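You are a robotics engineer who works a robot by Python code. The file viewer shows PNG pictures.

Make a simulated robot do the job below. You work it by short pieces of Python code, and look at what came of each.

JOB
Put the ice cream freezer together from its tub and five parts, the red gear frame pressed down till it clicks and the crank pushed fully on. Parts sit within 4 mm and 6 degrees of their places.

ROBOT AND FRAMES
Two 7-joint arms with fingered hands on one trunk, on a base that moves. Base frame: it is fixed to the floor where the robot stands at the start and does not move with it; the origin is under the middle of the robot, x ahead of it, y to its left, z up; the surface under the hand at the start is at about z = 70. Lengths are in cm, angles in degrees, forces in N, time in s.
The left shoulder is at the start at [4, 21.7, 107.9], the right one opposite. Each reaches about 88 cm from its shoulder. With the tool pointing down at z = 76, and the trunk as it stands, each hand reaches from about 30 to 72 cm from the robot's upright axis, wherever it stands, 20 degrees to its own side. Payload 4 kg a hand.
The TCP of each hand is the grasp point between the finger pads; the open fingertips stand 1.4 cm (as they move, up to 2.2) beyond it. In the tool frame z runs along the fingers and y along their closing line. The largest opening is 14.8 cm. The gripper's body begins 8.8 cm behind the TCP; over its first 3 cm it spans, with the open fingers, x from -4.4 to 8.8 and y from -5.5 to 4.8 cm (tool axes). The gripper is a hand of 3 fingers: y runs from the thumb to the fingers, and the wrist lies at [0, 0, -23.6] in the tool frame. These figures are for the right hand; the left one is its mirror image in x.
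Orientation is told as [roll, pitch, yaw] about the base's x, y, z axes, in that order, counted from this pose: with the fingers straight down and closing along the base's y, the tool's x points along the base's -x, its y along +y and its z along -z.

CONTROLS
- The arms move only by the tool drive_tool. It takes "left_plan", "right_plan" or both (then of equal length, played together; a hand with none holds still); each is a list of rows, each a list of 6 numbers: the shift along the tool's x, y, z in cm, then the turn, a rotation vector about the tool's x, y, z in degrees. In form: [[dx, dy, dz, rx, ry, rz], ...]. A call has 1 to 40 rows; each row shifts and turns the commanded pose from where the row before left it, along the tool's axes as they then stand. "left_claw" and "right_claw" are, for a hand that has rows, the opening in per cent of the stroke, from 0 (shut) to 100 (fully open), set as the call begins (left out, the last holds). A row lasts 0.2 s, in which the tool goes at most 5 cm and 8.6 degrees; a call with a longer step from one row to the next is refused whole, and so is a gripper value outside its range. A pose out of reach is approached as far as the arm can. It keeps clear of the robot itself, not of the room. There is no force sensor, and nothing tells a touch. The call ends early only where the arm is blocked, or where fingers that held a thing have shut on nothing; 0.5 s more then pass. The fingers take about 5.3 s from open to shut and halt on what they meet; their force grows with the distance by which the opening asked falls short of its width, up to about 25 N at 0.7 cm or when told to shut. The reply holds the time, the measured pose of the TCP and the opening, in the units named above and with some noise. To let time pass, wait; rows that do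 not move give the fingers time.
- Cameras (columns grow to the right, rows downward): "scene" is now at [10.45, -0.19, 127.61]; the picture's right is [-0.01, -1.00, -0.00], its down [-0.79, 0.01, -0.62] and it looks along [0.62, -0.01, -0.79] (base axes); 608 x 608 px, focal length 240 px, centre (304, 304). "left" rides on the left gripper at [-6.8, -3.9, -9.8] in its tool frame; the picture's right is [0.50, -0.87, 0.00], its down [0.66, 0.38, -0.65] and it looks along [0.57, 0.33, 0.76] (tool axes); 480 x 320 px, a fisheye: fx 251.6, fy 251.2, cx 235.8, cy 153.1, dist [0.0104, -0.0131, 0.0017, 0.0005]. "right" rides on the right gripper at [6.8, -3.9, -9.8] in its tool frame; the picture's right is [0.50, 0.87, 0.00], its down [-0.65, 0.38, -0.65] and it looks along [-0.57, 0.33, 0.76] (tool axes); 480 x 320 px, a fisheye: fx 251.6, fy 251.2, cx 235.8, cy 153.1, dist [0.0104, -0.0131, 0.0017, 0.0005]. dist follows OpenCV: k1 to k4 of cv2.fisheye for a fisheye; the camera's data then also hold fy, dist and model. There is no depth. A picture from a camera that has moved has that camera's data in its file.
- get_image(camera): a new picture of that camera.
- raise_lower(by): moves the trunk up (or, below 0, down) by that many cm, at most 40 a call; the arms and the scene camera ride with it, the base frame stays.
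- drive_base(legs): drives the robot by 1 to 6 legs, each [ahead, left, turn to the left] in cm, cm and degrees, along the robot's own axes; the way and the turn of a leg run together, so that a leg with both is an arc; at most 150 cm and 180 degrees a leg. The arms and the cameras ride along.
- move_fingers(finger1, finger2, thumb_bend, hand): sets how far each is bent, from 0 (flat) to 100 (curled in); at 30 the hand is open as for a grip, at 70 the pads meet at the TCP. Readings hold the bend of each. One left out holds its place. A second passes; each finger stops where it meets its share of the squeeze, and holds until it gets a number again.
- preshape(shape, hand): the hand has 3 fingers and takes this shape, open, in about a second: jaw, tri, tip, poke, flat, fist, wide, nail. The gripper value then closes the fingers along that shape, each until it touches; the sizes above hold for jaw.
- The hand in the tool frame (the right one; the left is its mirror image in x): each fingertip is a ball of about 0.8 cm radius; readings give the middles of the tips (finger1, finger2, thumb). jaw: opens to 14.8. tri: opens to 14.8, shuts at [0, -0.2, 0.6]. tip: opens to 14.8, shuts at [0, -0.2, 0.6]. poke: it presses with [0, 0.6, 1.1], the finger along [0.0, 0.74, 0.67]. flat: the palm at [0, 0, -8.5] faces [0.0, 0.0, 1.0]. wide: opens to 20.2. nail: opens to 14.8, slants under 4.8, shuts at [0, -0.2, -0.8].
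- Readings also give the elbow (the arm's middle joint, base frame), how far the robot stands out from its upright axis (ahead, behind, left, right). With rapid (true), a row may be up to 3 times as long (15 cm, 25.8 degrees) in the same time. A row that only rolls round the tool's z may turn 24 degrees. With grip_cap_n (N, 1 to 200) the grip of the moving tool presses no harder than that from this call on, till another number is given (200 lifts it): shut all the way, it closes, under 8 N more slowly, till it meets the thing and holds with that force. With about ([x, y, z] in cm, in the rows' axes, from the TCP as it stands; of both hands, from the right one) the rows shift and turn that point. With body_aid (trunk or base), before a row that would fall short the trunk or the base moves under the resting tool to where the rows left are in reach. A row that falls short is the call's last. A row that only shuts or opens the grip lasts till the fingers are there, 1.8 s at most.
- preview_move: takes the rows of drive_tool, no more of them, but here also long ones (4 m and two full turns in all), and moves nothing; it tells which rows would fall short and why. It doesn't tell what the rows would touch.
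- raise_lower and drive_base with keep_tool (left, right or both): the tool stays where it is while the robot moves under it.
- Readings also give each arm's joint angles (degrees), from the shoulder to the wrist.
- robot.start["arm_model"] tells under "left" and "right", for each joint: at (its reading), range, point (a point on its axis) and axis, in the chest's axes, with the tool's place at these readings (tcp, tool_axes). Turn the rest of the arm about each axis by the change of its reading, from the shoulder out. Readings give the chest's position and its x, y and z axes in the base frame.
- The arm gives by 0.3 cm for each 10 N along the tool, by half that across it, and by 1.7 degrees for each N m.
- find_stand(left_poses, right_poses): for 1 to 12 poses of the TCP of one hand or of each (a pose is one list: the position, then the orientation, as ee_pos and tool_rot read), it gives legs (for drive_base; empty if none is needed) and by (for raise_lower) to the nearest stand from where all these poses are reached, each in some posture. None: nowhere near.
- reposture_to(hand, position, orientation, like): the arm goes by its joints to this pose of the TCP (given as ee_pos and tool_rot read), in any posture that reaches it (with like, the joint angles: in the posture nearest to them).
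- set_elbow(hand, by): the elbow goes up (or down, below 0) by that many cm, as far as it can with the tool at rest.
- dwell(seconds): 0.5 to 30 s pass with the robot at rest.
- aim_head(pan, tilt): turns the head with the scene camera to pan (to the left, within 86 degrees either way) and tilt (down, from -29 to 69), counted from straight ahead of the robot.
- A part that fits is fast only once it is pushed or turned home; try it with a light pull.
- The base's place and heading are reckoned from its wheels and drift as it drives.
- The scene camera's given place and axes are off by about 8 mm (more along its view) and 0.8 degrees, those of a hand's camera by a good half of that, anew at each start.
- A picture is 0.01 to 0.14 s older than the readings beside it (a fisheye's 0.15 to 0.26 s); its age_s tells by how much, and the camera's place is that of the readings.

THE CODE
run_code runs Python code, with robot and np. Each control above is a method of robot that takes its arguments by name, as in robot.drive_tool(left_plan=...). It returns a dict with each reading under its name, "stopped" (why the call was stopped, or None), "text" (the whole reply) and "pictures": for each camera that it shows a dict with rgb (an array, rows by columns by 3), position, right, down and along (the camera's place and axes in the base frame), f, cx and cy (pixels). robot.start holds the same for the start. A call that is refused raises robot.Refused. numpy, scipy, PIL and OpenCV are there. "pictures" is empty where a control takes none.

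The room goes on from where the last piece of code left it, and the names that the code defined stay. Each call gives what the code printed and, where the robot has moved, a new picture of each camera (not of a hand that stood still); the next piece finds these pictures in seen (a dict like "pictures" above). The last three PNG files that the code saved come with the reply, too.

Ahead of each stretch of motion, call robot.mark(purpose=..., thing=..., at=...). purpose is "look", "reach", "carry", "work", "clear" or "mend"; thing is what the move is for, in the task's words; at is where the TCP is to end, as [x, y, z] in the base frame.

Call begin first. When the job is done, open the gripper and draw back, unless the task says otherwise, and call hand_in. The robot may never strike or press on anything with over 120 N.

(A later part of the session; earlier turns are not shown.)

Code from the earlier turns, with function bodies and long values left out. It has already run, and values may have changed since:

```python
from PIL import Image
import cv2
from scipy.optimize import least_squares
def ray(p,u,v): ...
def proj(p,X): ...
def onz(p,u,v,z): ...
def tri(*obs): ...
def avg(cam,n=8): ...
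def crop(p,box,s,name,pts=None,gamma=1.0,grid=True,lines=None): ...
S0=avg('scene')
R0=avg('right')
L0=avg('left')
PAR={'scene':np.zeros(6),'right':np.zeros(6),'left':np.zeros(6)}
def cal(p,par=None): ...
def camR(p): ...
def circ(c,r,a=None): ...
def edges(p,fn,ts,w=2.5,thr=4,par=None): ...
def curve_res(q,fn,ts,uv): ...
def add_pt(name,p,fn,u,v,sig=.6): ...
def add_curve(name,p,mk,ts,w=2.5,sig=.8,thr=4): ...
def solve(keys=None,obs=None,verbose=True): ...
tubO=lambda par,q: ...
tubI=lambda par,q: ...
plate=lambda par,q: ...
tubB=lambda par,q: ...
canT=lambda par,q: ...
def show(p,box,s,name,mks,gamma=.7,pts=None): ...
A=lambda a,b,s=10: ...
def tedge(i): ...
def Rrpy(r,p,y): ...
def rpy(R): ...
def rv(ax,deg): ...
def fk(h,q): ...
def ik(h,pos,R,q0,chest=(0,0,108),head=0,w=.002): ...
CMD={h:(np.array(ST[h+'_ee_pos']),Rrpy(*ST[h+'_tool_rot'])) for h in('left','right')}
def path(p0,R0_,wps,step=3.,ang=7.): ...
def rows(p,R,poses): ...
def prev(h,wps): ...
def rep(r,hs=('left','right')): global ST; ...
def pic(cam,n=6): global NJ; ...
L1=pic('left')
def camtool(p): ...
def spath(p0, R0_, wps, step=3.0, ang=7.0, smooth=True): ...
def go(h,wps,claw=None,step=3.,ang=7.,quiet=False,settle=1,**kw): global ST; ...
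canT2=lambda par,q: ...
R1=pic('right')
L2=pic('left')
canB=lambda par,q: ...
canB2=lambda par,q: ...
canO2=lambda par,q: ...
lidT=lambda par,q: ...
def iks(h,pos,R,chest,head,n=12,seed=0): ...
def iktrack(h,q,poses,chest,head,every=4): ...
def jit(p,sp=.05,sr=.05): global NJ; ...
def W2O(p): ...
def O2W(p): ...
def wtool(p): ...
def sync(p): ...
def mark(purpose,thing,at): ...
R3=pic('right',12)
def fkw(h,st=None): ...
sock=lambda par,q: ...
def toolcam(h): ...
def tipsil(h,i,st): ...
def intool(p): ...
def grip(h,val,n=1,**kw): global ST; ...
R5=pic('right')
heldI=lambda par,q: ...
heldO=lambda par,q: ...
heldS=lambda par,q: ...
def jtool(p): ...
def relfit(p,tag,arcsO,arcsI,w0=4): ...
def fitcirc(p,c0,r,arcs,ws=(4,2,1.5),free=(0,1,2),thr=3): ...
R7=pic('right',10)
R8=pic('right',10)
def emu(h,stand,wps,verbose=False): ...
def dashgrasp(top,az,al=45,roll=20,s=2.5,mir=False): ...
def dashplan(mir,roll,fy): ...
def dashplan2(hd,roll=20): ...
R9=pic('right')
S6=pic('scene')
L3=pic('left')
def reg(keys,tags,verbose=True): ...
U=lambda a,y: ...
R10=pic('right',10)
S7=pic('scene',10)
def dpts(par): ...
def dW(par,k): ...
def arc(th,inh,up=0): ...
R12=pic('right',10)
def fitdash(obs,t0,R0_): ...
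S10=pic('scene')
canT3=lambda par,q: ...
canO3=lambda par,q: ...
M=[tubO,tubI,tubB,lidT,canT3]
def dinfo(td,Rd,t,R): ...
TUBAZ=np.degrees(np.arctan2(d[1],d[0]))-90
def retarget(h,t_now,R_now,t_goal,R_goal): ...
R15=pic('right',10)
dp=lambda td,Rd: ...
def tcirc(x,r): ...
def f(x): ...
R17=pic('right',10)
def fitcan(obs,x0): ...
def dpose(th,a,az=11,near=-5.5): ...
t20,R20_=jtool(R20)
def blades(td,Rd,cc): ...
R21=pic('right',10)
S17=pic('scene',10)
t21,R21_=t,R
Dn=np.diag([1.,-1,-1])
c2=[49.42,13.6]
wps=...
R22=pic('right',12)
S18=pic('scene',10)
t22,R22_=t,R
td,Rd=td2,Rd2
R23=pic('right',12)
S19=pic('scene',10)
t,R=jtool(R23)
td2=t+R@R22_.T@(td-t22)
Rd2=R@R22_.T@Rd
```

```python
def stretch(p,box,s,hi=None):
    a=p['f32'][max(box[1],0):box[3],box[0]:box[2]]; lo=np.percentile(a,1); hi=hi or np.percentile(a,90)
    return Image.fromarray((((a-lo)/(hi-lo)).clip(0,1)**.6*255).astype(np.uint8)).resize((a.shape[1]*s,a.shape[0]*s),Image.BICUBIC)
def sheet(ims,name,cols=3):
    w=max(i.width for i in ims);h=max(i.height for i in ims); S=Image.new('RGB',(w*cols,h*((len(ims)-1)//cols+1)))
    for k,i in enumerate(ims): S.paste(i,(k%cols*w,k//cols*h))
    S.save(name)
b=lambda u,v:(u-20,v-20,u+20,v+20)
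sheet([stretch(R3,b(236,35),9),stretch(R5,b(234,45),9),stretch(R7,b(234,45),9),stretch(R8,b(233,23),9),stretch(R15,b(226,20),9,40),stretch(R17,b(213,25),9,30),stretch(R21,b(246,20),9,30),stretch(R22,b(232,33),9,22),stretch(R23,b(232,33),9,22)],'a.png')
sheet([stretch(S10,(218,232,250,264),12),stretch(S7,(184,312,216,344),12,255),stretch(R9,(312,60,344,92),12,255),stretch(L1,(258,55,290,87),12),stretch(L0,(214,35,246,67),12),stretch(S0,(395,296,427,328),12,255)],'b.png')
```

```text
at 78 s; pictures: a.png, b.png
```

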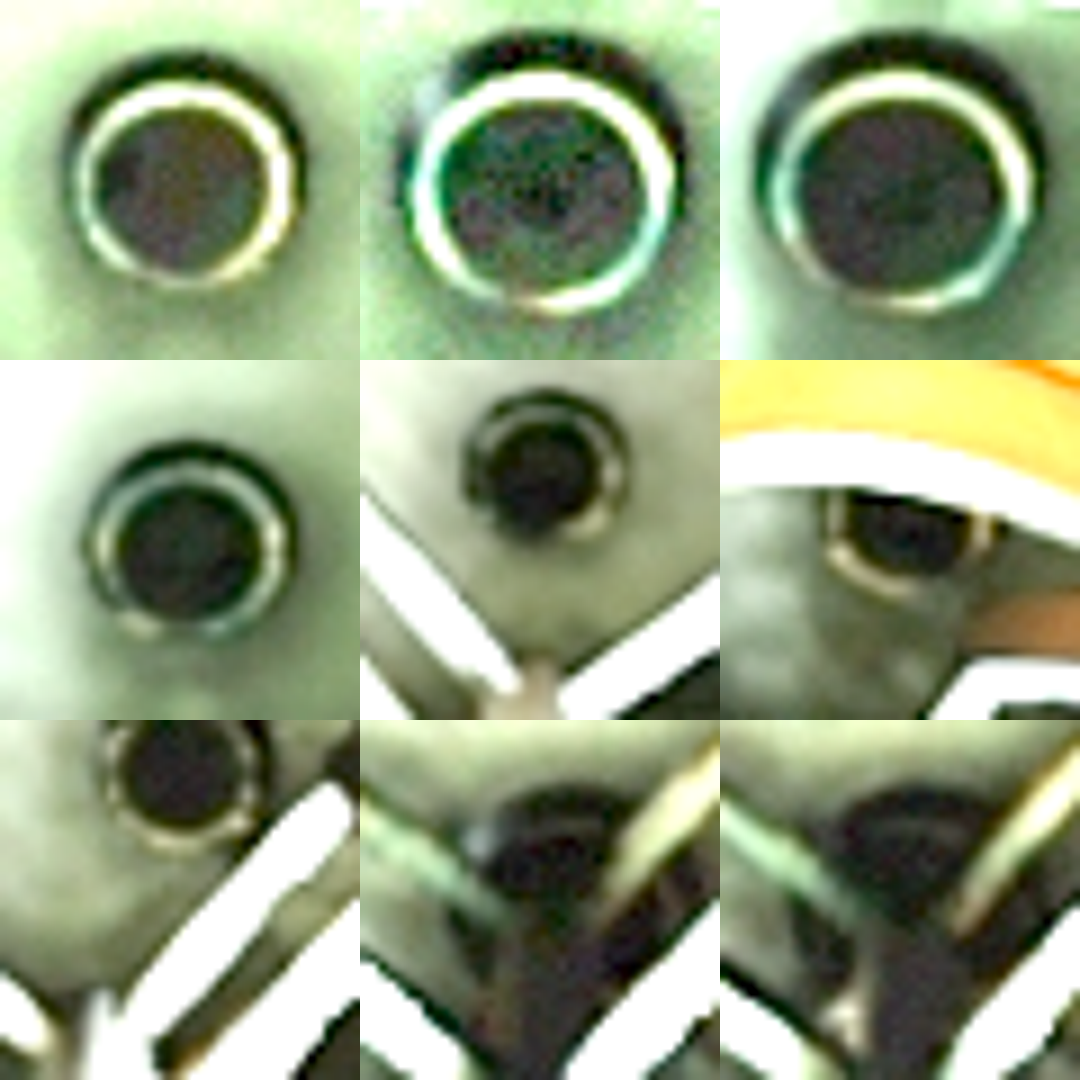

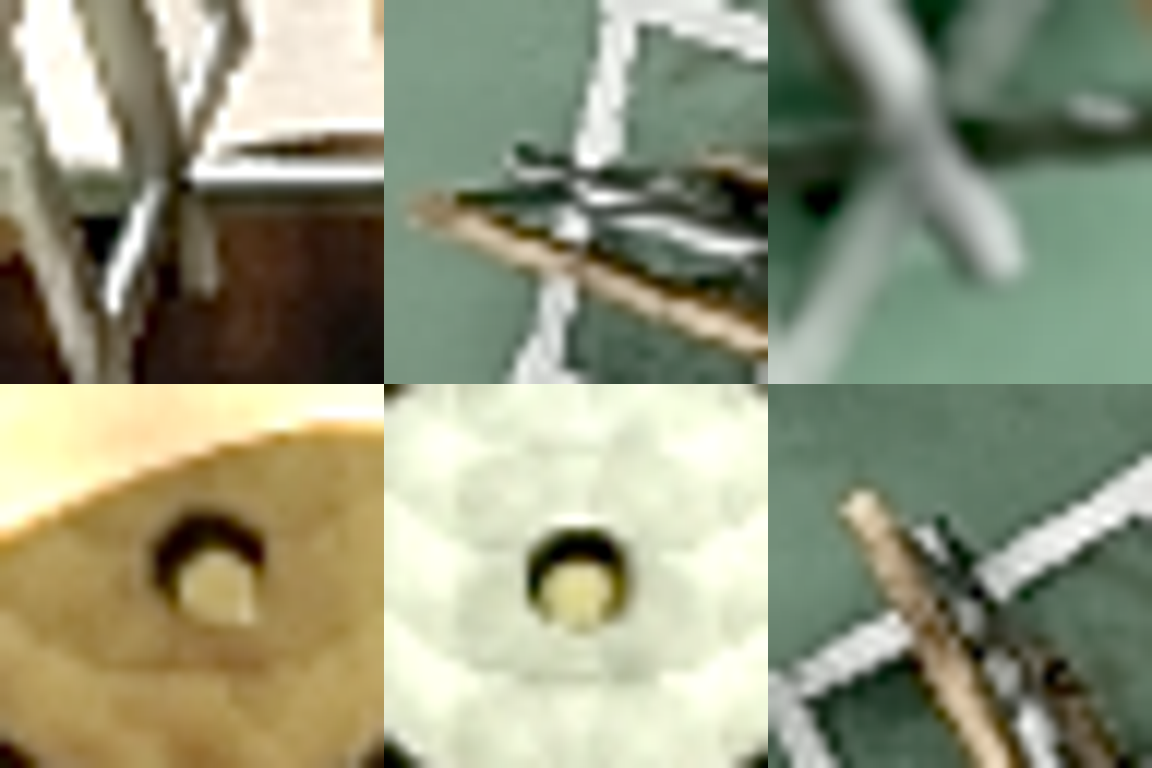

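```python
def mfit(views,x0,free=(0,1,2,3),ws=(2.5,1.5,1.2),thr=3):
    x=np.array(x0,float); fr=list(free)
    for w in ws:
        E=[(cal(p),*edges(p,lambda t:circ(x[:3],x[3],t),a,w,thr)) for p,a in views]
        def f(y):
            z=x.copy(); z[fr]=y; return np.concatenate([curve_res(q,lambda t:circ(z[:3],z[3],t),tt,uv) for q,uv,tt in E if len(tt)])
        s=least_squares(f,x[fr],loss='cauchy',f_scale=.5); x[fr]=s.x
    print(x.round(2),np.median(abs(s.fun)).round(2)); return x
lt=mfit([(S0,A(-110,50,15)),(S6,A(-110,50,15)),(R9,A(-80,80,15)),(R1,A(-40,60,10)),(R0,A(-90,70,15)),(R12,A(-90,40,15)),(L3,A(190,350,15))],[70.1,-38.8,70.9,6.25])
lb=mfit([(S0,A(100,210,15)),(S6,A(100,210,15)),(R9,A(120,240,15)),(R12,A(120,230,15)),(R10,A(130,220,15))],[*lt[:2],69.7,lt[3]],free=(2,))
hub=[*lt[:2],72.1,1.55]
ims=[]
for p in (S0,S6,R9,R1,R12,R0):
    q=cal(p); u,v=proj(q,hub[:3])[0].round().astype(int); crop(q,(u-25,v-25,u+25,v+25),8,'t.png',gamma=.5,grid=False,lines=[circ(hub[:3],hub[3]),circ(lt[:3],lt[3]),circ(lb[:3],lb[3],A(90,270))]); ims.append(Image.open('t.png').copy())
import os; os.remove('t.png'); sheet(ims,'a.png')
```

```text
[ 69.48 -38.38  71.19   6.1 ] 0.15
[ 69.48 -38.38  69.82   6.1 ] 0.38
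at 78 s; pictures: a.png
```

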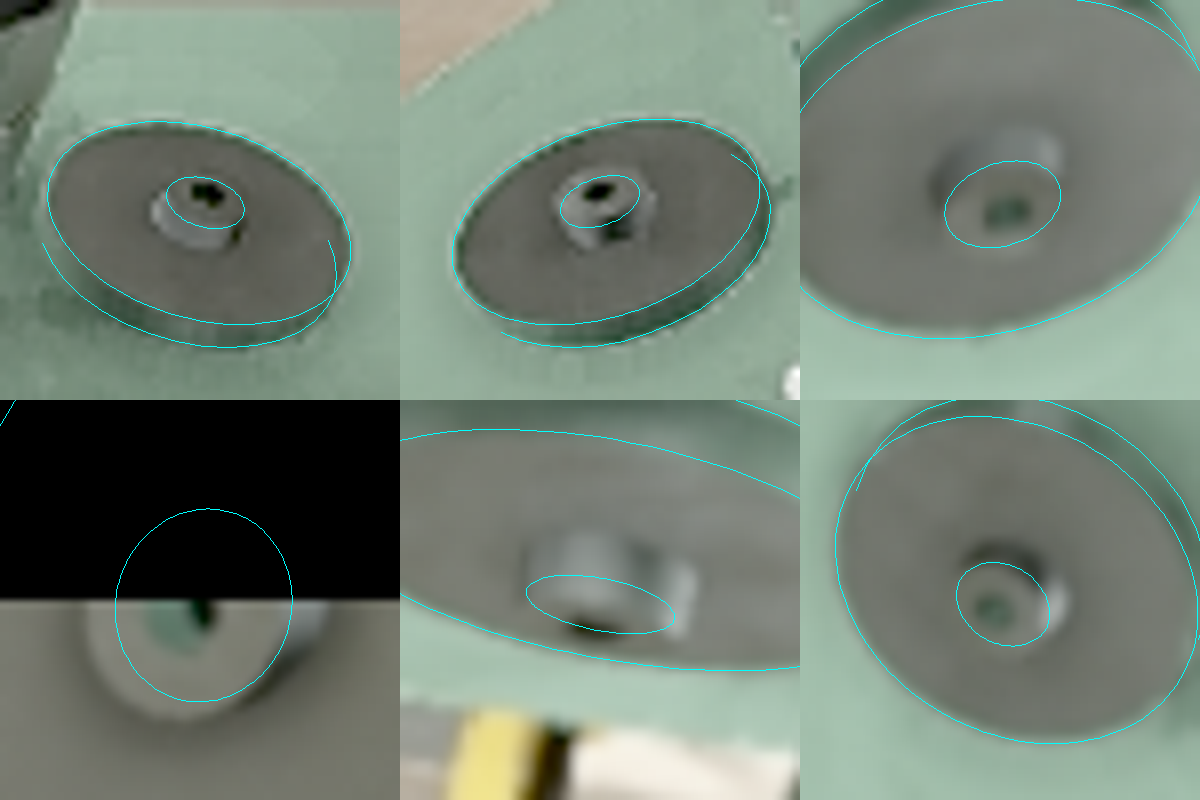

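```python
c=CMD['right'][0].copy()
mark('clear','dasher',[c[0],c[1],98])
go('right',[([c[0],c[1],92.3],None)],claw=37,settle=2,quiet=True)
go('right',[([c[0],c[1],98],Rrpy(0,0,5))],step=2.5)
R24=pic('right',12); S20=pic('scene',10); jit(R24,.15,.12); jit(S20)
relfit(R24,'R24',np.r_[A(-20,70,5),A(105,130,5),A(-55,-35,5)],np.r_[A(-20,70,5),A(105,130,5)],4)
print(fitcirc(R24,PAR['can3'],PAR['can'][3],A(-60,130,10),ws=(1.5,1.5,1.)))
show(R24,(130,0,340,140),5,'a.png',[canT3],gamma=.45,pts=dp(td2+[0,0,.08],Rd2)); show(S20,(200,240,290,315),10,'c.png',M,gamma=.5,pts=dp(td2+[0,0,.08],Rd2))
prev('right',[([56,-8,98],Rrpy(0,0,0)),([69.5,-38.4,78],Rrpy(0,0,0)),([69.5,-38.4,72.7],None)])
```

```text
t 80.8 stopped None chest [-2.09, -1.79, 107.93] base [-2.53, -1.95, 42.4]
right [49.29, 13.85, 98.01] [-0.2, 0.1, 5.0] cmd [49.41 13.82 98.  ] [0. 0. 5.] w 5.4 q [102.9, 43.0, -83.6, 99.2, -125.0, 130.0, 138.3] elbow [51.07, -13.35, 114.81] tips [[3.03, 1.85, 0.64], [-3.11, 1.85, 0.61], [0.03, -3.63, 0.59]] bend [55.0, 55.0, 56.0]
jit [-0.18  0.04 -0.22  0.01  0.08  0.01]
(array([49.297, 13.434, 90.213,  5.587]), 0.09)
every row is in reach
right fingertips at the last pose, as now bent (base frame): [[66.6, -36.4, 71.9], [72.7, -36.4, 71.9], [69.6, -41.8, 71.9]]
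at 81 s; pictures: scene, right, a.png, c.png
```

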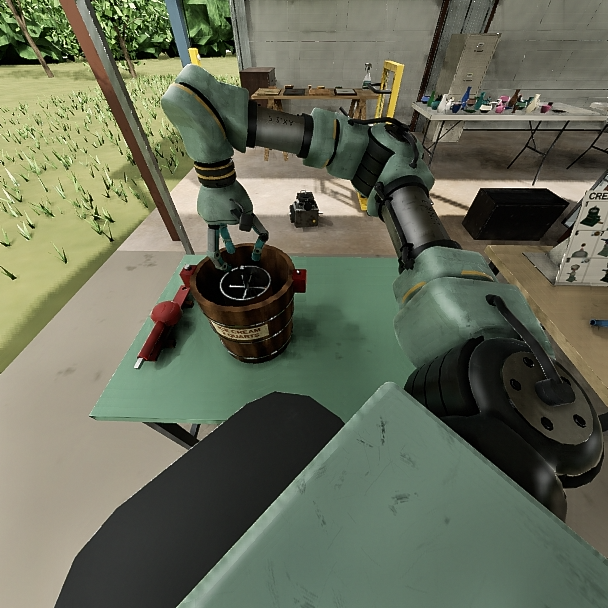

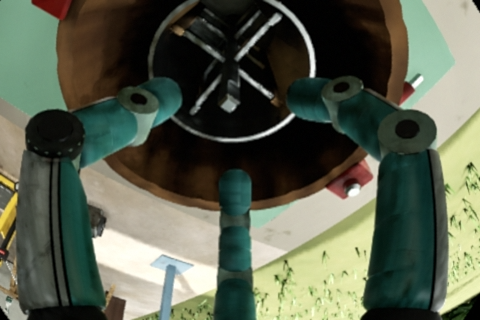

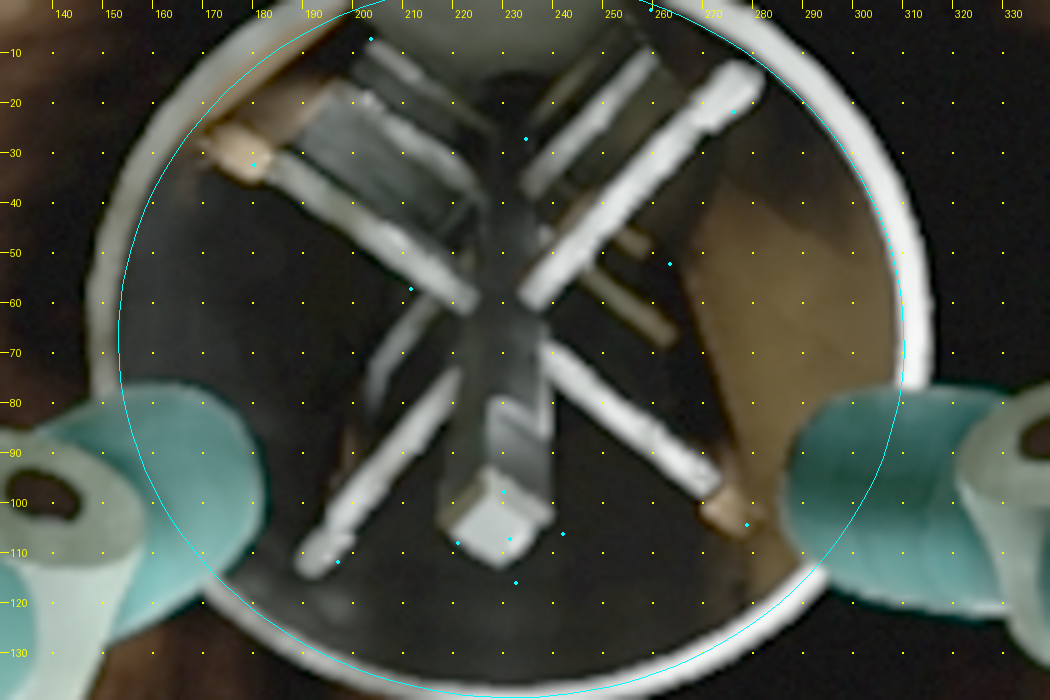

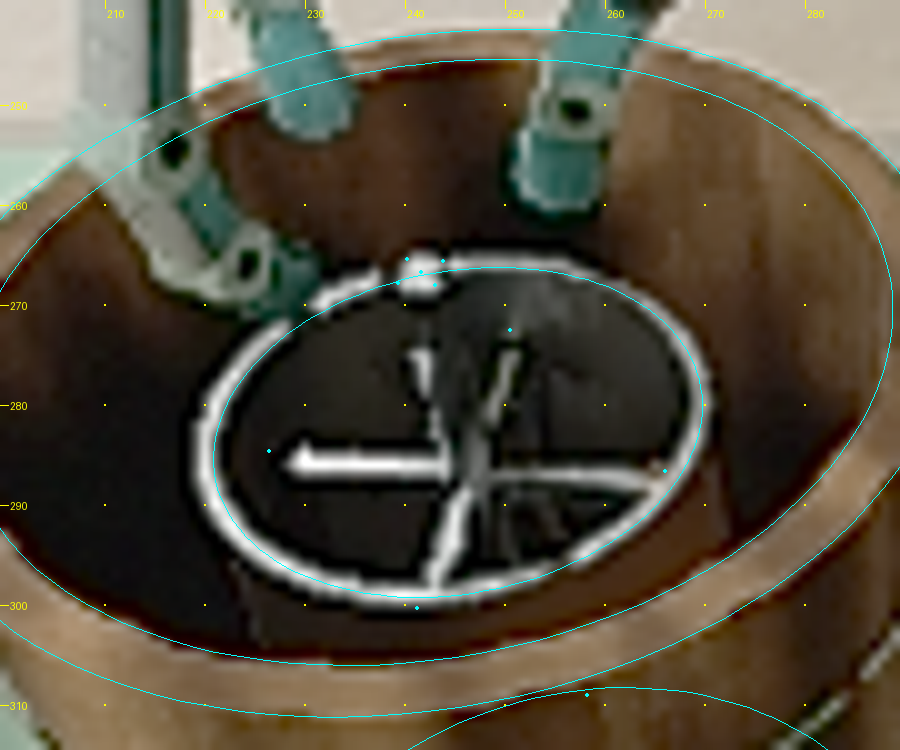

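```python
t,R=jtool(R24)
td,Rd=fitdash([(cal(R24),dict(V2=(178,30),C=(275,18.5),top=(228.5,106),B=(194,110.5),W2=(276,102))),(cal(S20),dict(top=(241.7,267)))],td2,Rd2); dinfo(td,Rd,t,R); DT=td.copy()
mark('reach','lid',[69.5,-38.4,72.7])
go('right',[([56,-8,98],Rrpy(0,0,2)),([68,-35.5,82],Rrpy(0,0,0)),([69.5,-38.4,77],None)],step=3.8)
R25=pic('right',12); jit(R25,.15,.12); print(jtool(R25)[0],rpy(jtool(R25)[1]))
hub=[*lt[:2],72.8,1.7]
crop(cal(R25),(120,0,350,170),5,'a.png',gamma=.6,lines=[circ(hub[:3],hub[3]),circ(lt[:3],lt[3])])
```

```text
res [-0.7 -0.2 -0.5  0.9  0.4 -0.2  0.2 -0.9  0.7  0.4  0.6 -0.5]
top [49.3  13.41 94.74] bot [49.06 13.2  73.62] axis [-0.011 -0.01  -1.   ] az -4.1 tool [-0.08 -0.28  2.99] [ 0.01  -0.005  1.   ]
t 85.9 stopped None chest [-2.22, -1.9, 108.01] base [-2.53, -1.95, 42.4]
right [69.62, -38.08, 77.06] [-0.1, 0.1, -0.1] cmd [ 69.5 -38.4  77. ] [0. 0. 0.] w 5.4 q [88.7, 89.1, -105.6, 57.7, -107.4, 90.1, 73.2] elbow [42.23, -39.86, 107.16] tips [[3.03, 1.85, 0.64], [-3.11, 1.85, 0.61], [0.03, -3.63, 0.59]] bend [55.0, 55.0, 56.0]
[ 69.59193536 -38.30735282  76.99561188] [-0.06232355 -0.08289393 -0.08529332]
at 86 s; pictures: scene, right, a.png
```

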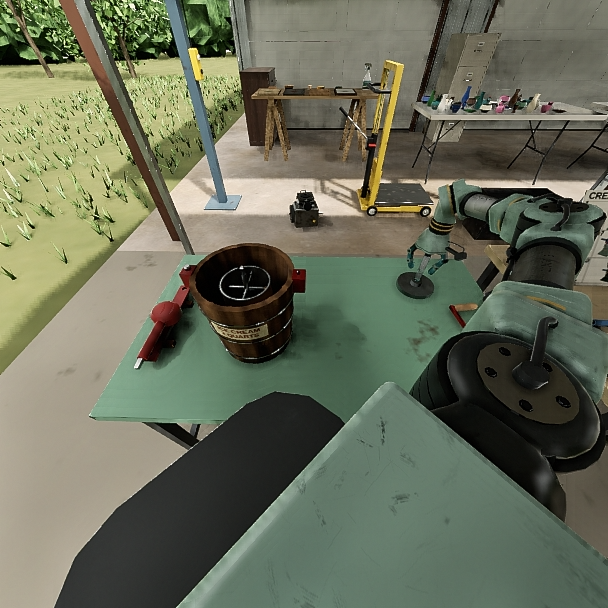

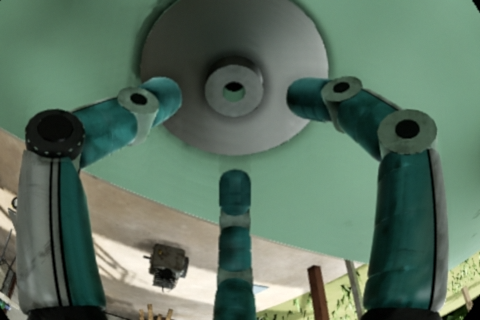

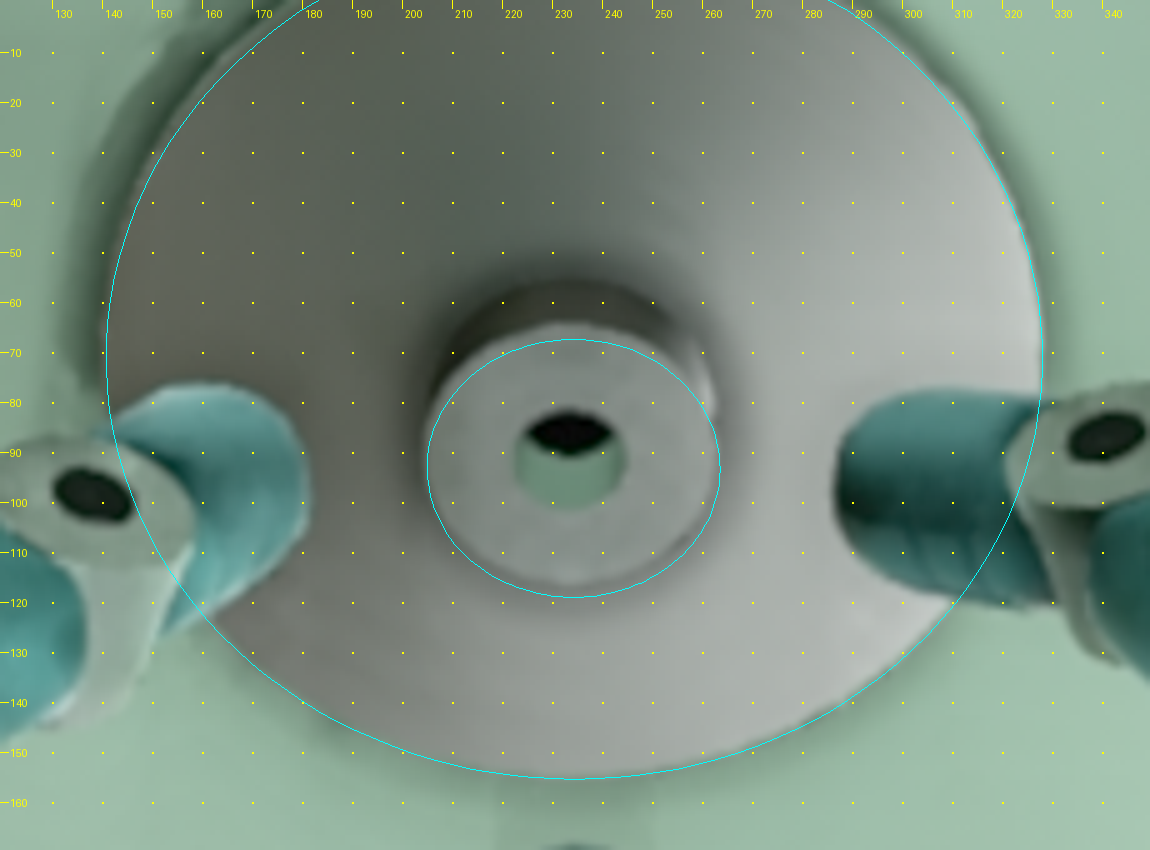

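```python
l2=mfit([(R25,np.r_[A(-20,80,10),A(125,170,10),A(-110,-65,10)])],lt,free=(0,1,2))
h2=mfit([(R25,np.r_[A(-30,90,10),A(160,260,10)])],[*l2[:2],72.45,1.75],free=(2,3))
o2=mfit([(R25,np.r_[A(0,345,15)])],[*l2[:2],h2[2],.66],free=(3,))
t,R=jtool(R25); tgt=CMD['right'][0]+np.array([l2[0],l2[1],l2[2]+1.35])-t; print(tgt)
go('right',[(tgt,None)],step=1.6,settle=0)
grip('right',0,2,grip_cap_n=14)
R26=pic('right',12); jit(R26,.15,.12)
crop(R26,(60,0,420,240),3,'a.png',gamma=.6)
```

```text
[ 69.41 -38.48  71.23   6.1 ] 0.17
[ 69.41 -38.48  72.63   1.69] 0.09
[ 69.41 -38.48  72.63   0.66] 0.17
[ 69.31480717 -38.57346327  72.58912654]
t 87.2 stopped None chest [-2.34, -1.74, 107.94] base [-2.53, -1.95, 42.4]
right [69.34, -38.19, 72.91] [-0.1, 0.1, -0.1] cmd [ 69.31 -38.57  72.59] [0. 0. 0.] w 5.48 q [81.5, 86.7, -108.9, 54.9, -96.4, 79.8, 74.7] elbow [43.23, -38.99, 106.33] tips [[3.11, 1.77, 0.6], [-3.11, 1.85, 0.61], [0.03, -3.63, 0.59]] bend [55.0, 55.0, 55.0]
t 89.9 stopped None chest [-2.33, -1.75, 107.93] base [-2.53, -1.95, 42.4]
right [69.32, -38.23, 72.81] [-0.2, 0.1, -0.1] cmd [ 69.31 -38.57  72.59] [0. 0. 0.] w 3.36 q [81.4, 86.7, -108.9, 55.1, -96.6, 79.7, 74.9] elbow [43.03, -38.74, 106.12] tips [[1.79, 0.97, 0.45], [-2.07, 1.19, 0.55], [0.04, -2.32, 0.43]] bend [64.0, 62.0, 61.0]
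at 90 s; pictures: scene, right, a.png
```

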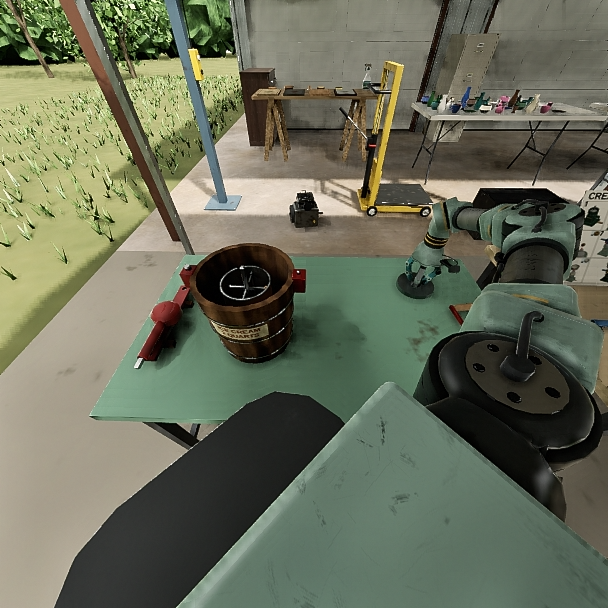

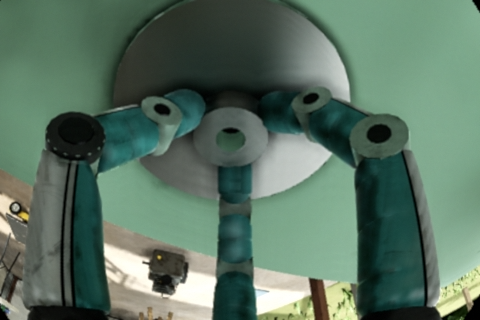

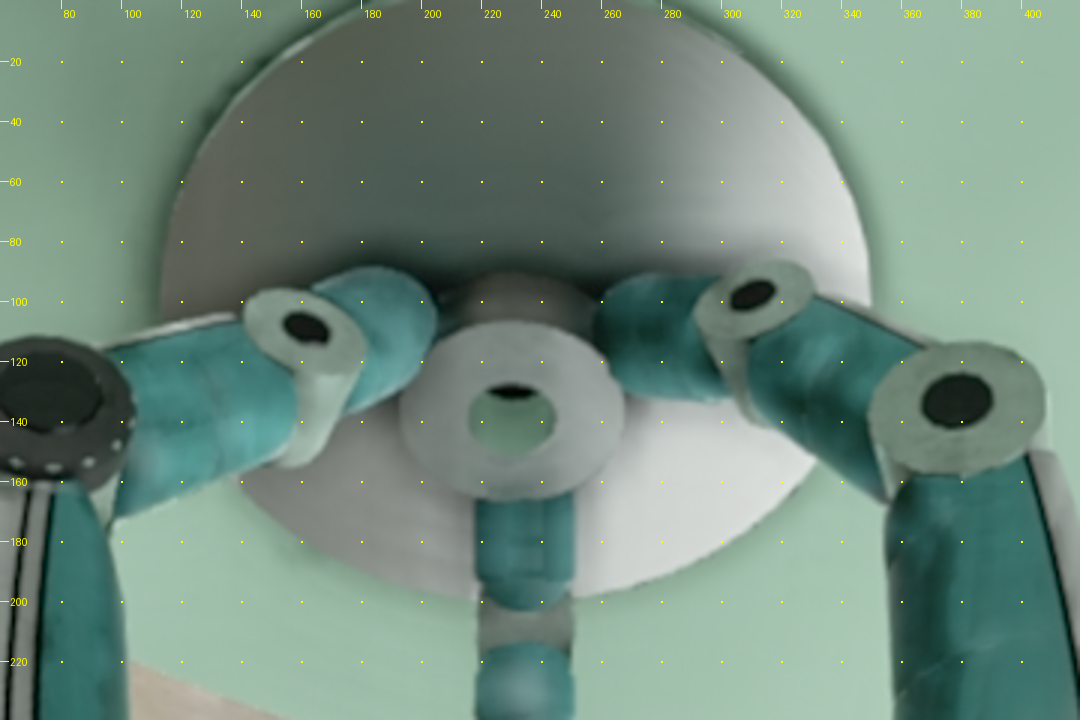

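```python
mark('carry','lid',[49.3,13.45,92])
c=CMD['right'][0]
go('right',[(c+[-.5,1,6],None,2.5),([58,-10,99.5],None),([49.55,13.6,99.3],None)],step=3.8)
R27=pic('right',12); S21=pic('scene',10); jit(R27,.15,.12); jit(S21)
relfit(R27,'R27',np.r_[A(-10,20,5),A(42,70,5),A(110,140,5),A(-70,-45,5)],np.r_[A(-10,20,5),A(42,70,5),A(110,140,5)],4)
def fitlid(p):
    pt=intool(p); q=cal(pt); x=np.array([-.1,-.1,.05,0,0.])
    def cs(x):
        Rm=cv2.Rodrigues(np.radians([x[3],x[4],0.]))[0]
        return [(lambda a,r=r,z=z:circ([0,0,z],r,a)@Rm.T+x[:3]) for r,z in((6.1,1.40),(1.69,0),(.66,0))]
    arcs=[np.r_[A(-95,-50,5),A(-10,40,5),A(100,135,5),A(165,200,5)],np.r_[A(-70,10,10),A(100,200,10)],A(0,345,15)]
    for w in(5,3,1.5):
        E=[edges(pt,f_,a,w,3) for f_,a in zip(cs(x),arcs)]
        s=least_squares(lambda y:np.concatenate([curve_res(q,f_,tt,uv) for f_,(uv,tt) in zip(cs(y),E)]),x,loss='cauchy',f_scale=.7); x=s.x
    print('lid in tool',x.round(2),np.median(abs(s.fun)).round(2)); return x,cs(x)
x0,_=fitlid(R26); x,cs=fitlid(R27); t,R=jtool(R27)
print('tool',t.round(2),rpy(R).round(2),'hole',(t+R@x[:3]).round(2),'axis',R@cv2.Rodrigues(np.radians([x[3]-x0[3],x[4]-x0[4],0.]))[0][:,2])
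show(intool(R27),(60,0,420,240),3,'a.png',[lambda par,q,c=c:c for c in cs],gamma=.6)
show(R27,(0,0,480,320),2,'b.png',[tubO,tubI,canT3],gamma=.6,pts=[DT])
```

```text
t 95.3 stopped None chest [-2.21, -1.73, 107.92] base [-2.53, -1.95, 42.4]
right [49.36, 13.57, 99.16] [-0.1, 0.1, -0.1] cmd [49.55 13.6  99.3 ] [0. 0. 0.] w 3.33 q [99.8, 42.5, -76.7, 98.9, -132.5, 138.8, 138.2] elbow [51.14, -12.58, 113.6] tips [[1.77, 0.98, 0.49], [-1.94, 1.04, 0.46], [0.04, -2.32, 0.43]] bend [64.0, 62.0, 61.0]
jit [-0.04  0.16 -0.09  0.04  0.02  0.01]
lid in tool [-0.12 -0.14  0.14 -0.04 -0.19] 0.17
lid in tool [-0.15 -0.23  0.18 -1.3   0.01] 0.16
tool [49.24 13.77 98.98] [-0.02 -0.02 -0.04] hole [49.4  13.54 98.8 ] axis [-0.00310415  0.02173526 -0.99975894]
at 95 s; pictures: scene, right, a.png, b.png
```

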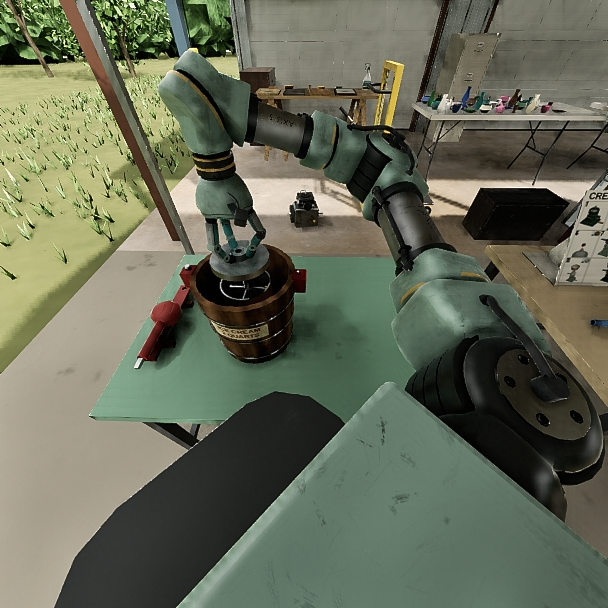

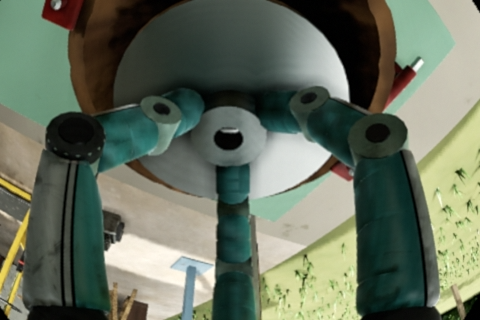

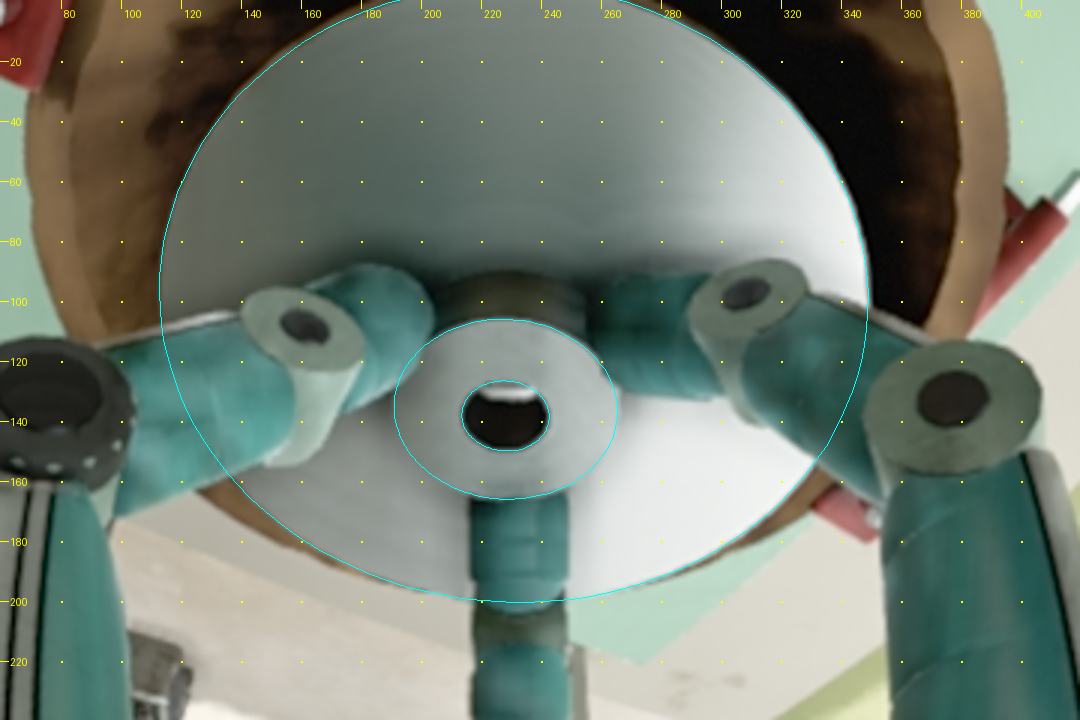

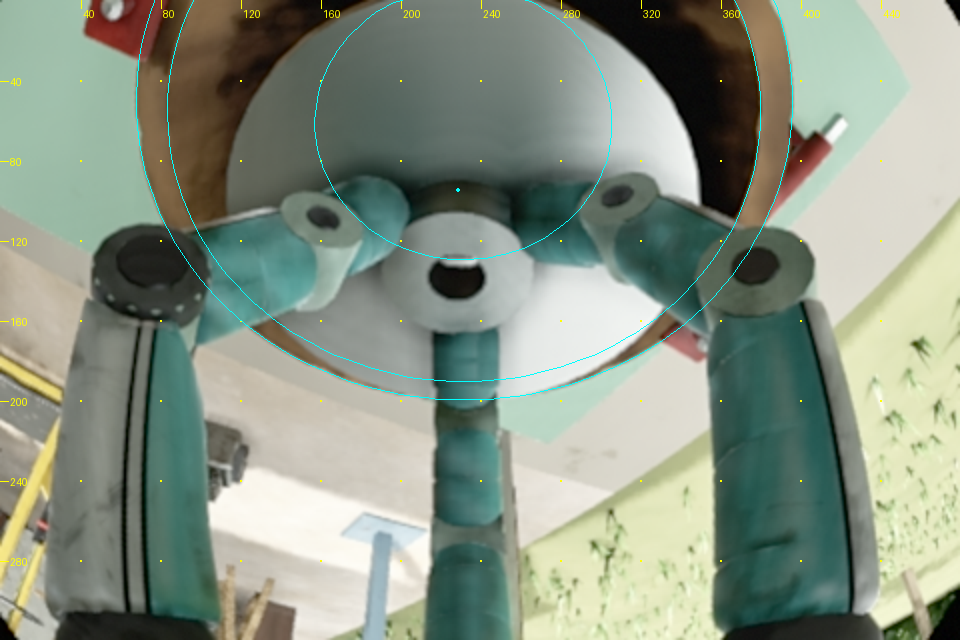

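```python
Rl=R@cv2.Rodrigues(np.radians([x[3]-x0[3],x[4]-x0[4],0.]))[0]; hl=t+R@x[:3]
w=retarget('right',hl,Rl,np.array([49.30,13.43,97.3]),Rrpy(0,0,0))
go('right',[(w[0],w[1],1.2),(w[0]-[0,0,3.0],None,.7)])
R28=pic('right',12); jit(R28,.15,.12)
relfit(R28,'R28',np.r_[A(-15,20,5),A(45,70,5),A(125,150,5),A(-85,-60,5)],np.r_[A(-15,20,5),A(45,70,5),A(125,150,5)],4)
x,cs=fitlid(R28); t,R=jtool(R28)
Rl=R@cv2.Rodrigues(np.radians([x[3]-x0[3],x[4]-x0[4],0.]))[0]; hl=t+R@x[:3]
print('tool',t.round(2),rpy(R).round(2),'hole',hl.round(2),'axis',Rl[:,2])
show(R28,(0,0,480,320),2,'b.png',[tubO,tubI,canT3],gamma=.6,pts=[DT])
```

```text
t 97.3 stopped None chest [-2.21, -1.73, 107.92] base [-2.53, -1.95, 42.4]
right [49.45, 13.64, 94.8] [-1.0, 0.0, 0.0] cmd [49.45 13.5  94.8 ] [-1.2 -0.2  0. ] w 3.33 q [94.2, 43.0, -76.4, 101.1, -134.1, 135.3, 141.1] elbow [51.7, -13.1, 110.67] tips [[1.77, 0.98, 0.49], [-1.94, 1.04, 0.46], [0.04, -2.32, 0.43]] bend [64.0, 62.0, 61.0]
jit [ 0.2   0.06 -0.08  0.03 -0.02 -0.  ]
lid in tool [-0.15 -0.23  0.17 -1.33 -0.14] 0.13
tool [49.41 13.67 94.67] [-1.03 -0.05 -0.12] hole [49.55 13.44 94.51] axis [ 0.00003524  0.0045655  -0.99998958]
at 97 s; pictures: scene, right, b.png
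```

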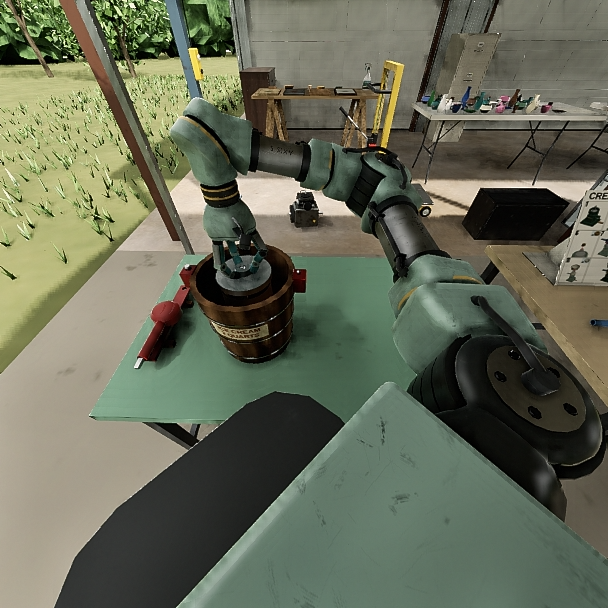

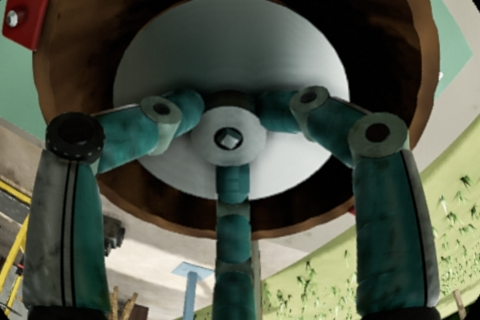

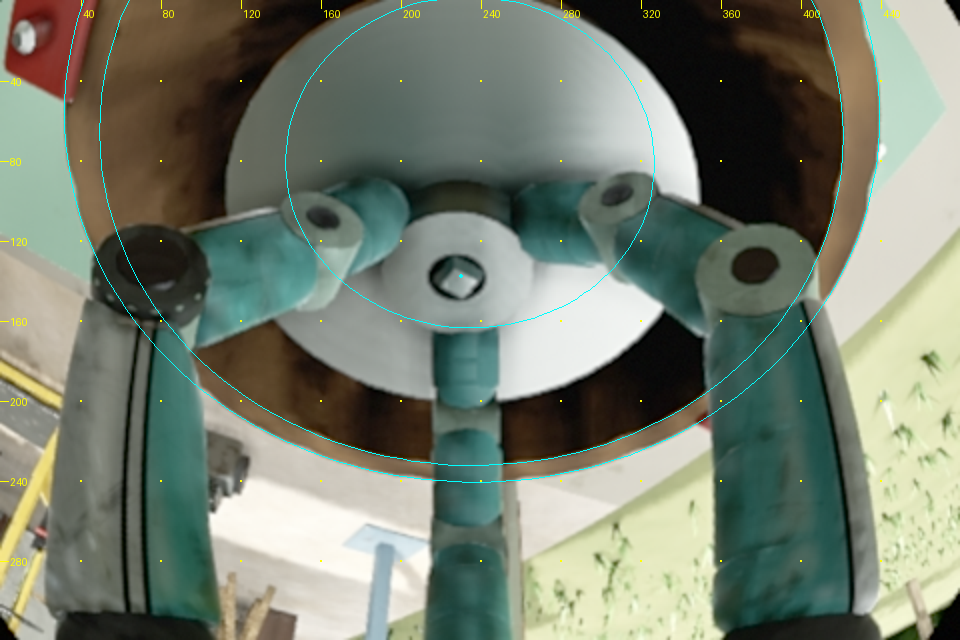

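```python
c=CMD['right'][0]+[-.24,0,0]
go('right',[(c-[0,0,.7],None,.5),(c-[0,0,2.8],None,.5)])
def lidcheck(tag):
    p=pic('right',12); jit(p,.15,.12)
    relfit(p,tag,np.r_[A(-15,20,5),A(45,70,5),A(135,160,5),A(-95,-70,5)],np.r_[A(-15,20,5),A(45,70,5),A(135,160,5)],4)
    x,cs=fitlid(p); t,R=jtool(p)
    Rl=R@cv2.Rodrigues(np.radians([x[3]-x0[3],x[4]-x0[4],0.]))[0]; hl=t+R@x[:3]
    print('tool',t.round(2),rpy(R).round(2),'hole',hl.round(2),'axis',Rl[:,2]); return p
R29=lidcheck('R29'); S22=pic('scene',10)
show(R29,(0,0,480,320),2,'b.png',[tubO,tubI,canO3],gamma=.6,pts=[DT]);show(S22,(200,240,290,315),10,'c.png',[canO3],gamma=.5)
```

```text
t 99.2 stopped None chest [-2.28, -1.58, 107.92] base [-2.53, -1.95, 42.4]
right [49.08, 13.67, 92.52] [-0.6, -0.4, 0.1] cmd [49.21 13.5  92.  ] [-1.2 -0.2  0. ] w 3.29 q [90.7, 43.5, -75.5, 103.2, -135.2, 132.8, 143.6] elbow [51.99, -13.2, 109.1] tips [[1.77, 0.98, 0.49], [-2.07, 1.02, 0.48], [0.04, -2.32, 0.43]] bend [64.0, 62.0, 61.0]
jit [ 0.07  0.03 -0.14  0.01  0.02 -0.  ]
lid in tool [-0.16 -0.23  0.16 -0.99  0.12] 0.15
tool [49.17 13.63 92.37] [-0.6 -0.4 -0.1] hole [49.33 13.4  92.21] axis [ 0.00175733  0.00613147 -0.99997966]
at 99 s; pictures: scene, right, b.png, c.png
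```

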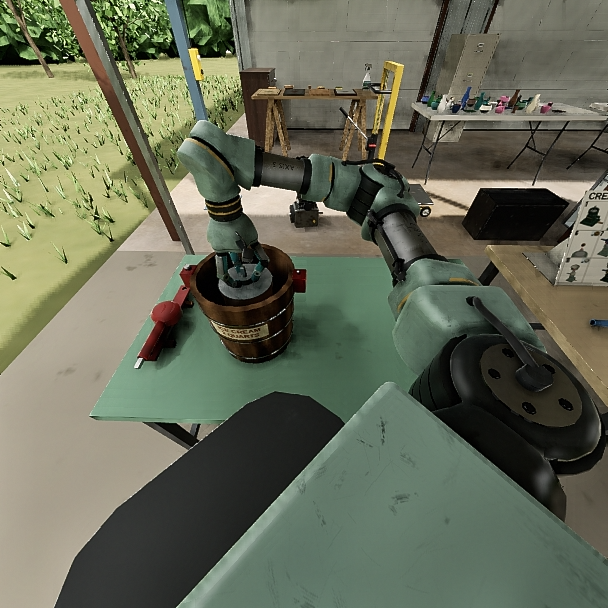

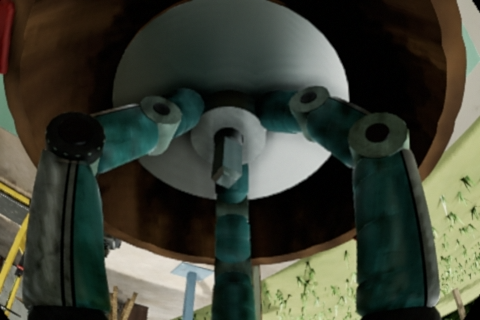

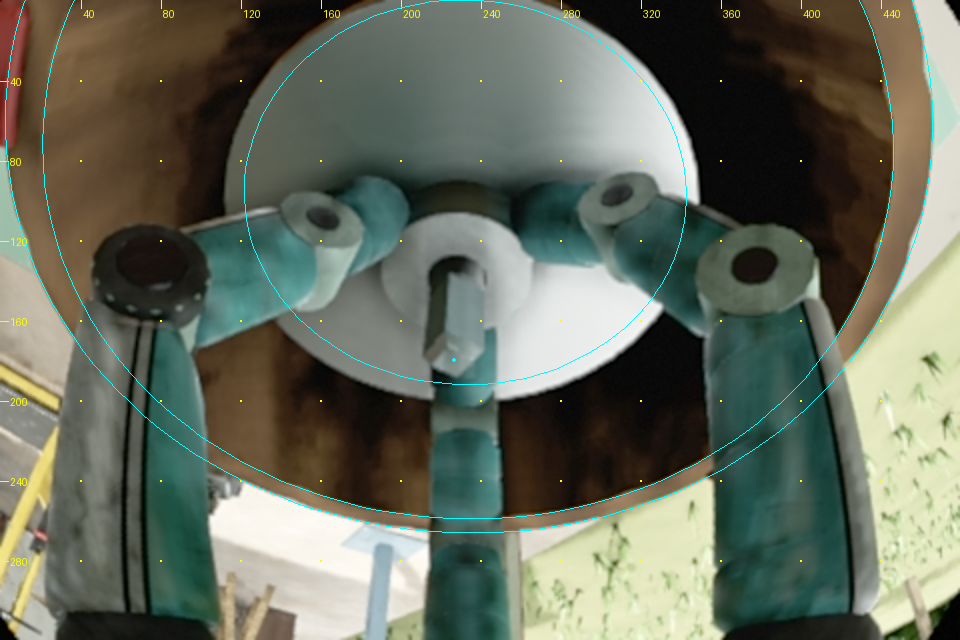

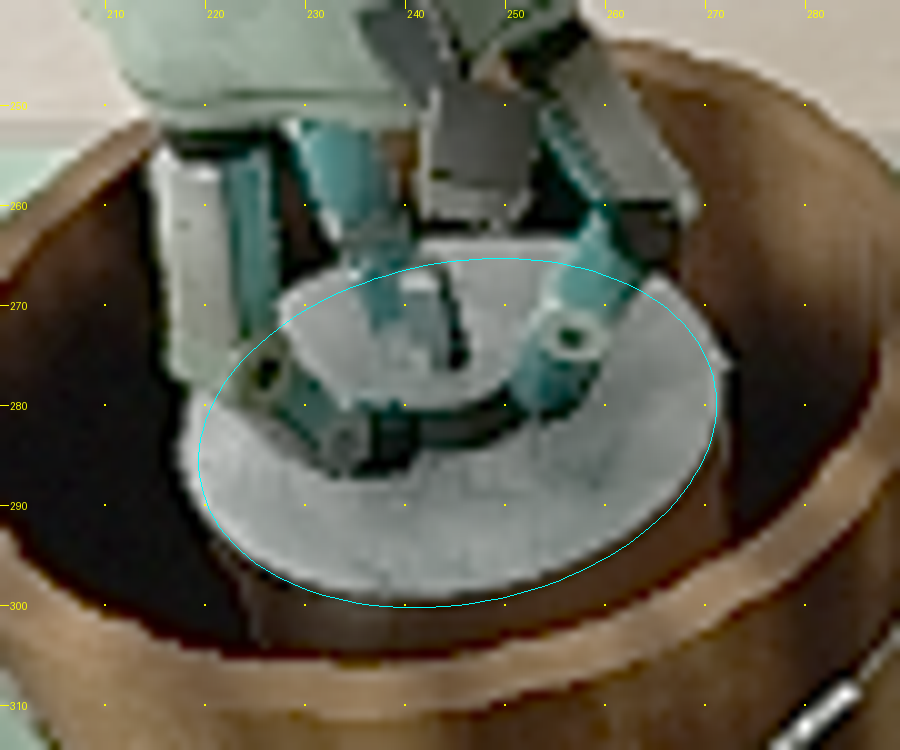

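```python
mark('work','lid',CMD['right'][0]-[0,0,.55])
go('right',[(CMD['right'][0]-[0,0,.55],None)],step=.3)
R30=lidcheck('R30')
```

```text
t 99.9 stopped None chest [-2.28, -1.7, 108.06] base [-2.53, -1.96, 42.4]
right [49.08, 13.68, 92.49] [-0.5, -0.5, 0.0] cmd [49.21 13.5  91.45] [-1.2 -0.2  0. ] w 3.37 q [90.6, 43.5, -75.5, 103.1, -135.3, 132.7, 143.6] elbow [51.6, -13.08, 108.5] tips [[1.77, 0.98, 0.49], [-2.07, 1.02, 0.48], [0.04, -2.32, 0.43]] bend [64.0, 62.0, 60.0]
jit [ 0.09  0.07 -0.13  0.03 -0.    0.  ]
lid in tool [-0.16 -0.23  0.14 -0.77  0.26] 0.14
tool [49.19 13.68 92.35] [-0.56 -0.51 -0.17] hole [49.35 13.45 92.21] axis [ 0.00108057  0.00291691 -0.99999516]
at 100 s; pictures: scene
```

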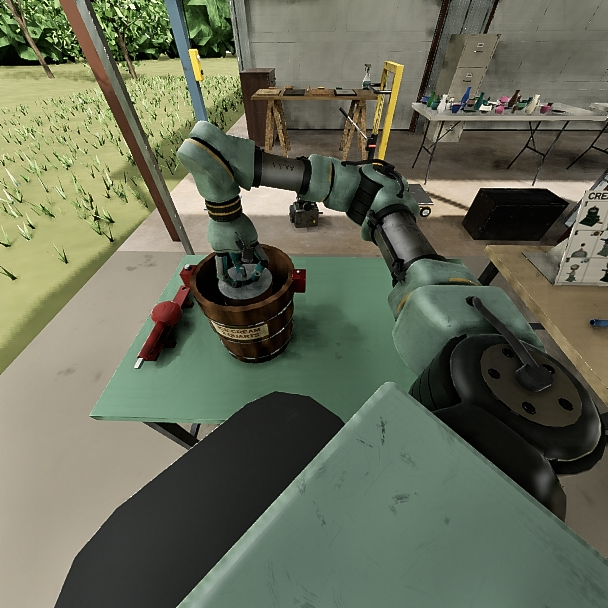

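```python
c=CMD['right'][0].copy()
mark('clear','lid',[c[0],c[1],99])
go('right',[([c[0],c[1],92.6],None)],claw=40,settle=1,quiet=True)
go('right',[([c[0],c[1],99],Rrpy(0,0,0))],step=2.5)
R31=pic('right',12); S23=pic('scene',10); jit(R31,.15,.12); jit(S23)
relfit(R31,'R31',np.r_[A(-25,65,5),A(105,130,5),A(-60,-40,5)],np.r_[A(-25,65,5),A(105,130,5)],4)
print(fitcirc(R31,[49.3,13.45,90.8],6.1,A(-60,130,10),ws=(2,1.5,1.)))
def tile(p,X,half,s,lines=None,gamma=.6,pts=None):
    q=cal(p); u,v=proj(q,X)[0].round().astype(int); crop(q,(u-half,v-half,u+half,v+half),s,'t.png',gamma=gamma,grid=True,lines=lines,pts=pts); im=Image.open('t.png').copy(); os.remove('t.png'); return im
pL,pR,hf=PAR['p_pinL'],PAR['p_pinR'],PAR['p_holefar']
sheet([tile(R31,pL,20,9,[circ(pL,.5)]),tile(L2,pL,20,9,[circ(pL,.5)]),tile(L0,pL,20,9,[circ(pL,.5)]),tile(R28,pR,20,9,[circ(pR,.5)]),tile(L0,pR,20,9,[circ(pR,.5)]),tile(L3,pR,20,9,[circ(pR,.5)]),tile(L2,hf,20,9,[circ(hf,.5)]),tile(S0,hf-[24.8,0,0],20,9,[circ(hf-[24.8,0,0],.5)],.4),tile(S23,hf-[24.8,0,0],20,9,None,.4)],'a.png')
```

```text
t 102.3 stopped None chest [-2.2, -1.78, 107.85] base [-2.53, -1.95, 42.4]
right [49.11, 13.83, 98.8] [-0.1, -0.1, 0.0] cmd [49.21 13.5  99.  ] [ 0.  0. -0.] w 5.98 q [99.6, 42.5, -76.8, 99.3, -132.2, 138.4, 138.9] elbow [51.45, -13.19, 113.21] tips [[3.33, 1.94, 0.52], [-3.37, 1.83, 0.65], [0.04, -3.67, 0.55]] bend [54.0, 54.0, 54.0]
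jit [ 0.06 -0.08 -0.11 -0.02 -0.01 -0.01]
(array([49.674, 13.689, 90.632,  6.1  ]), 0.04)
at 102 s; pictures: scene, right, a.png
```

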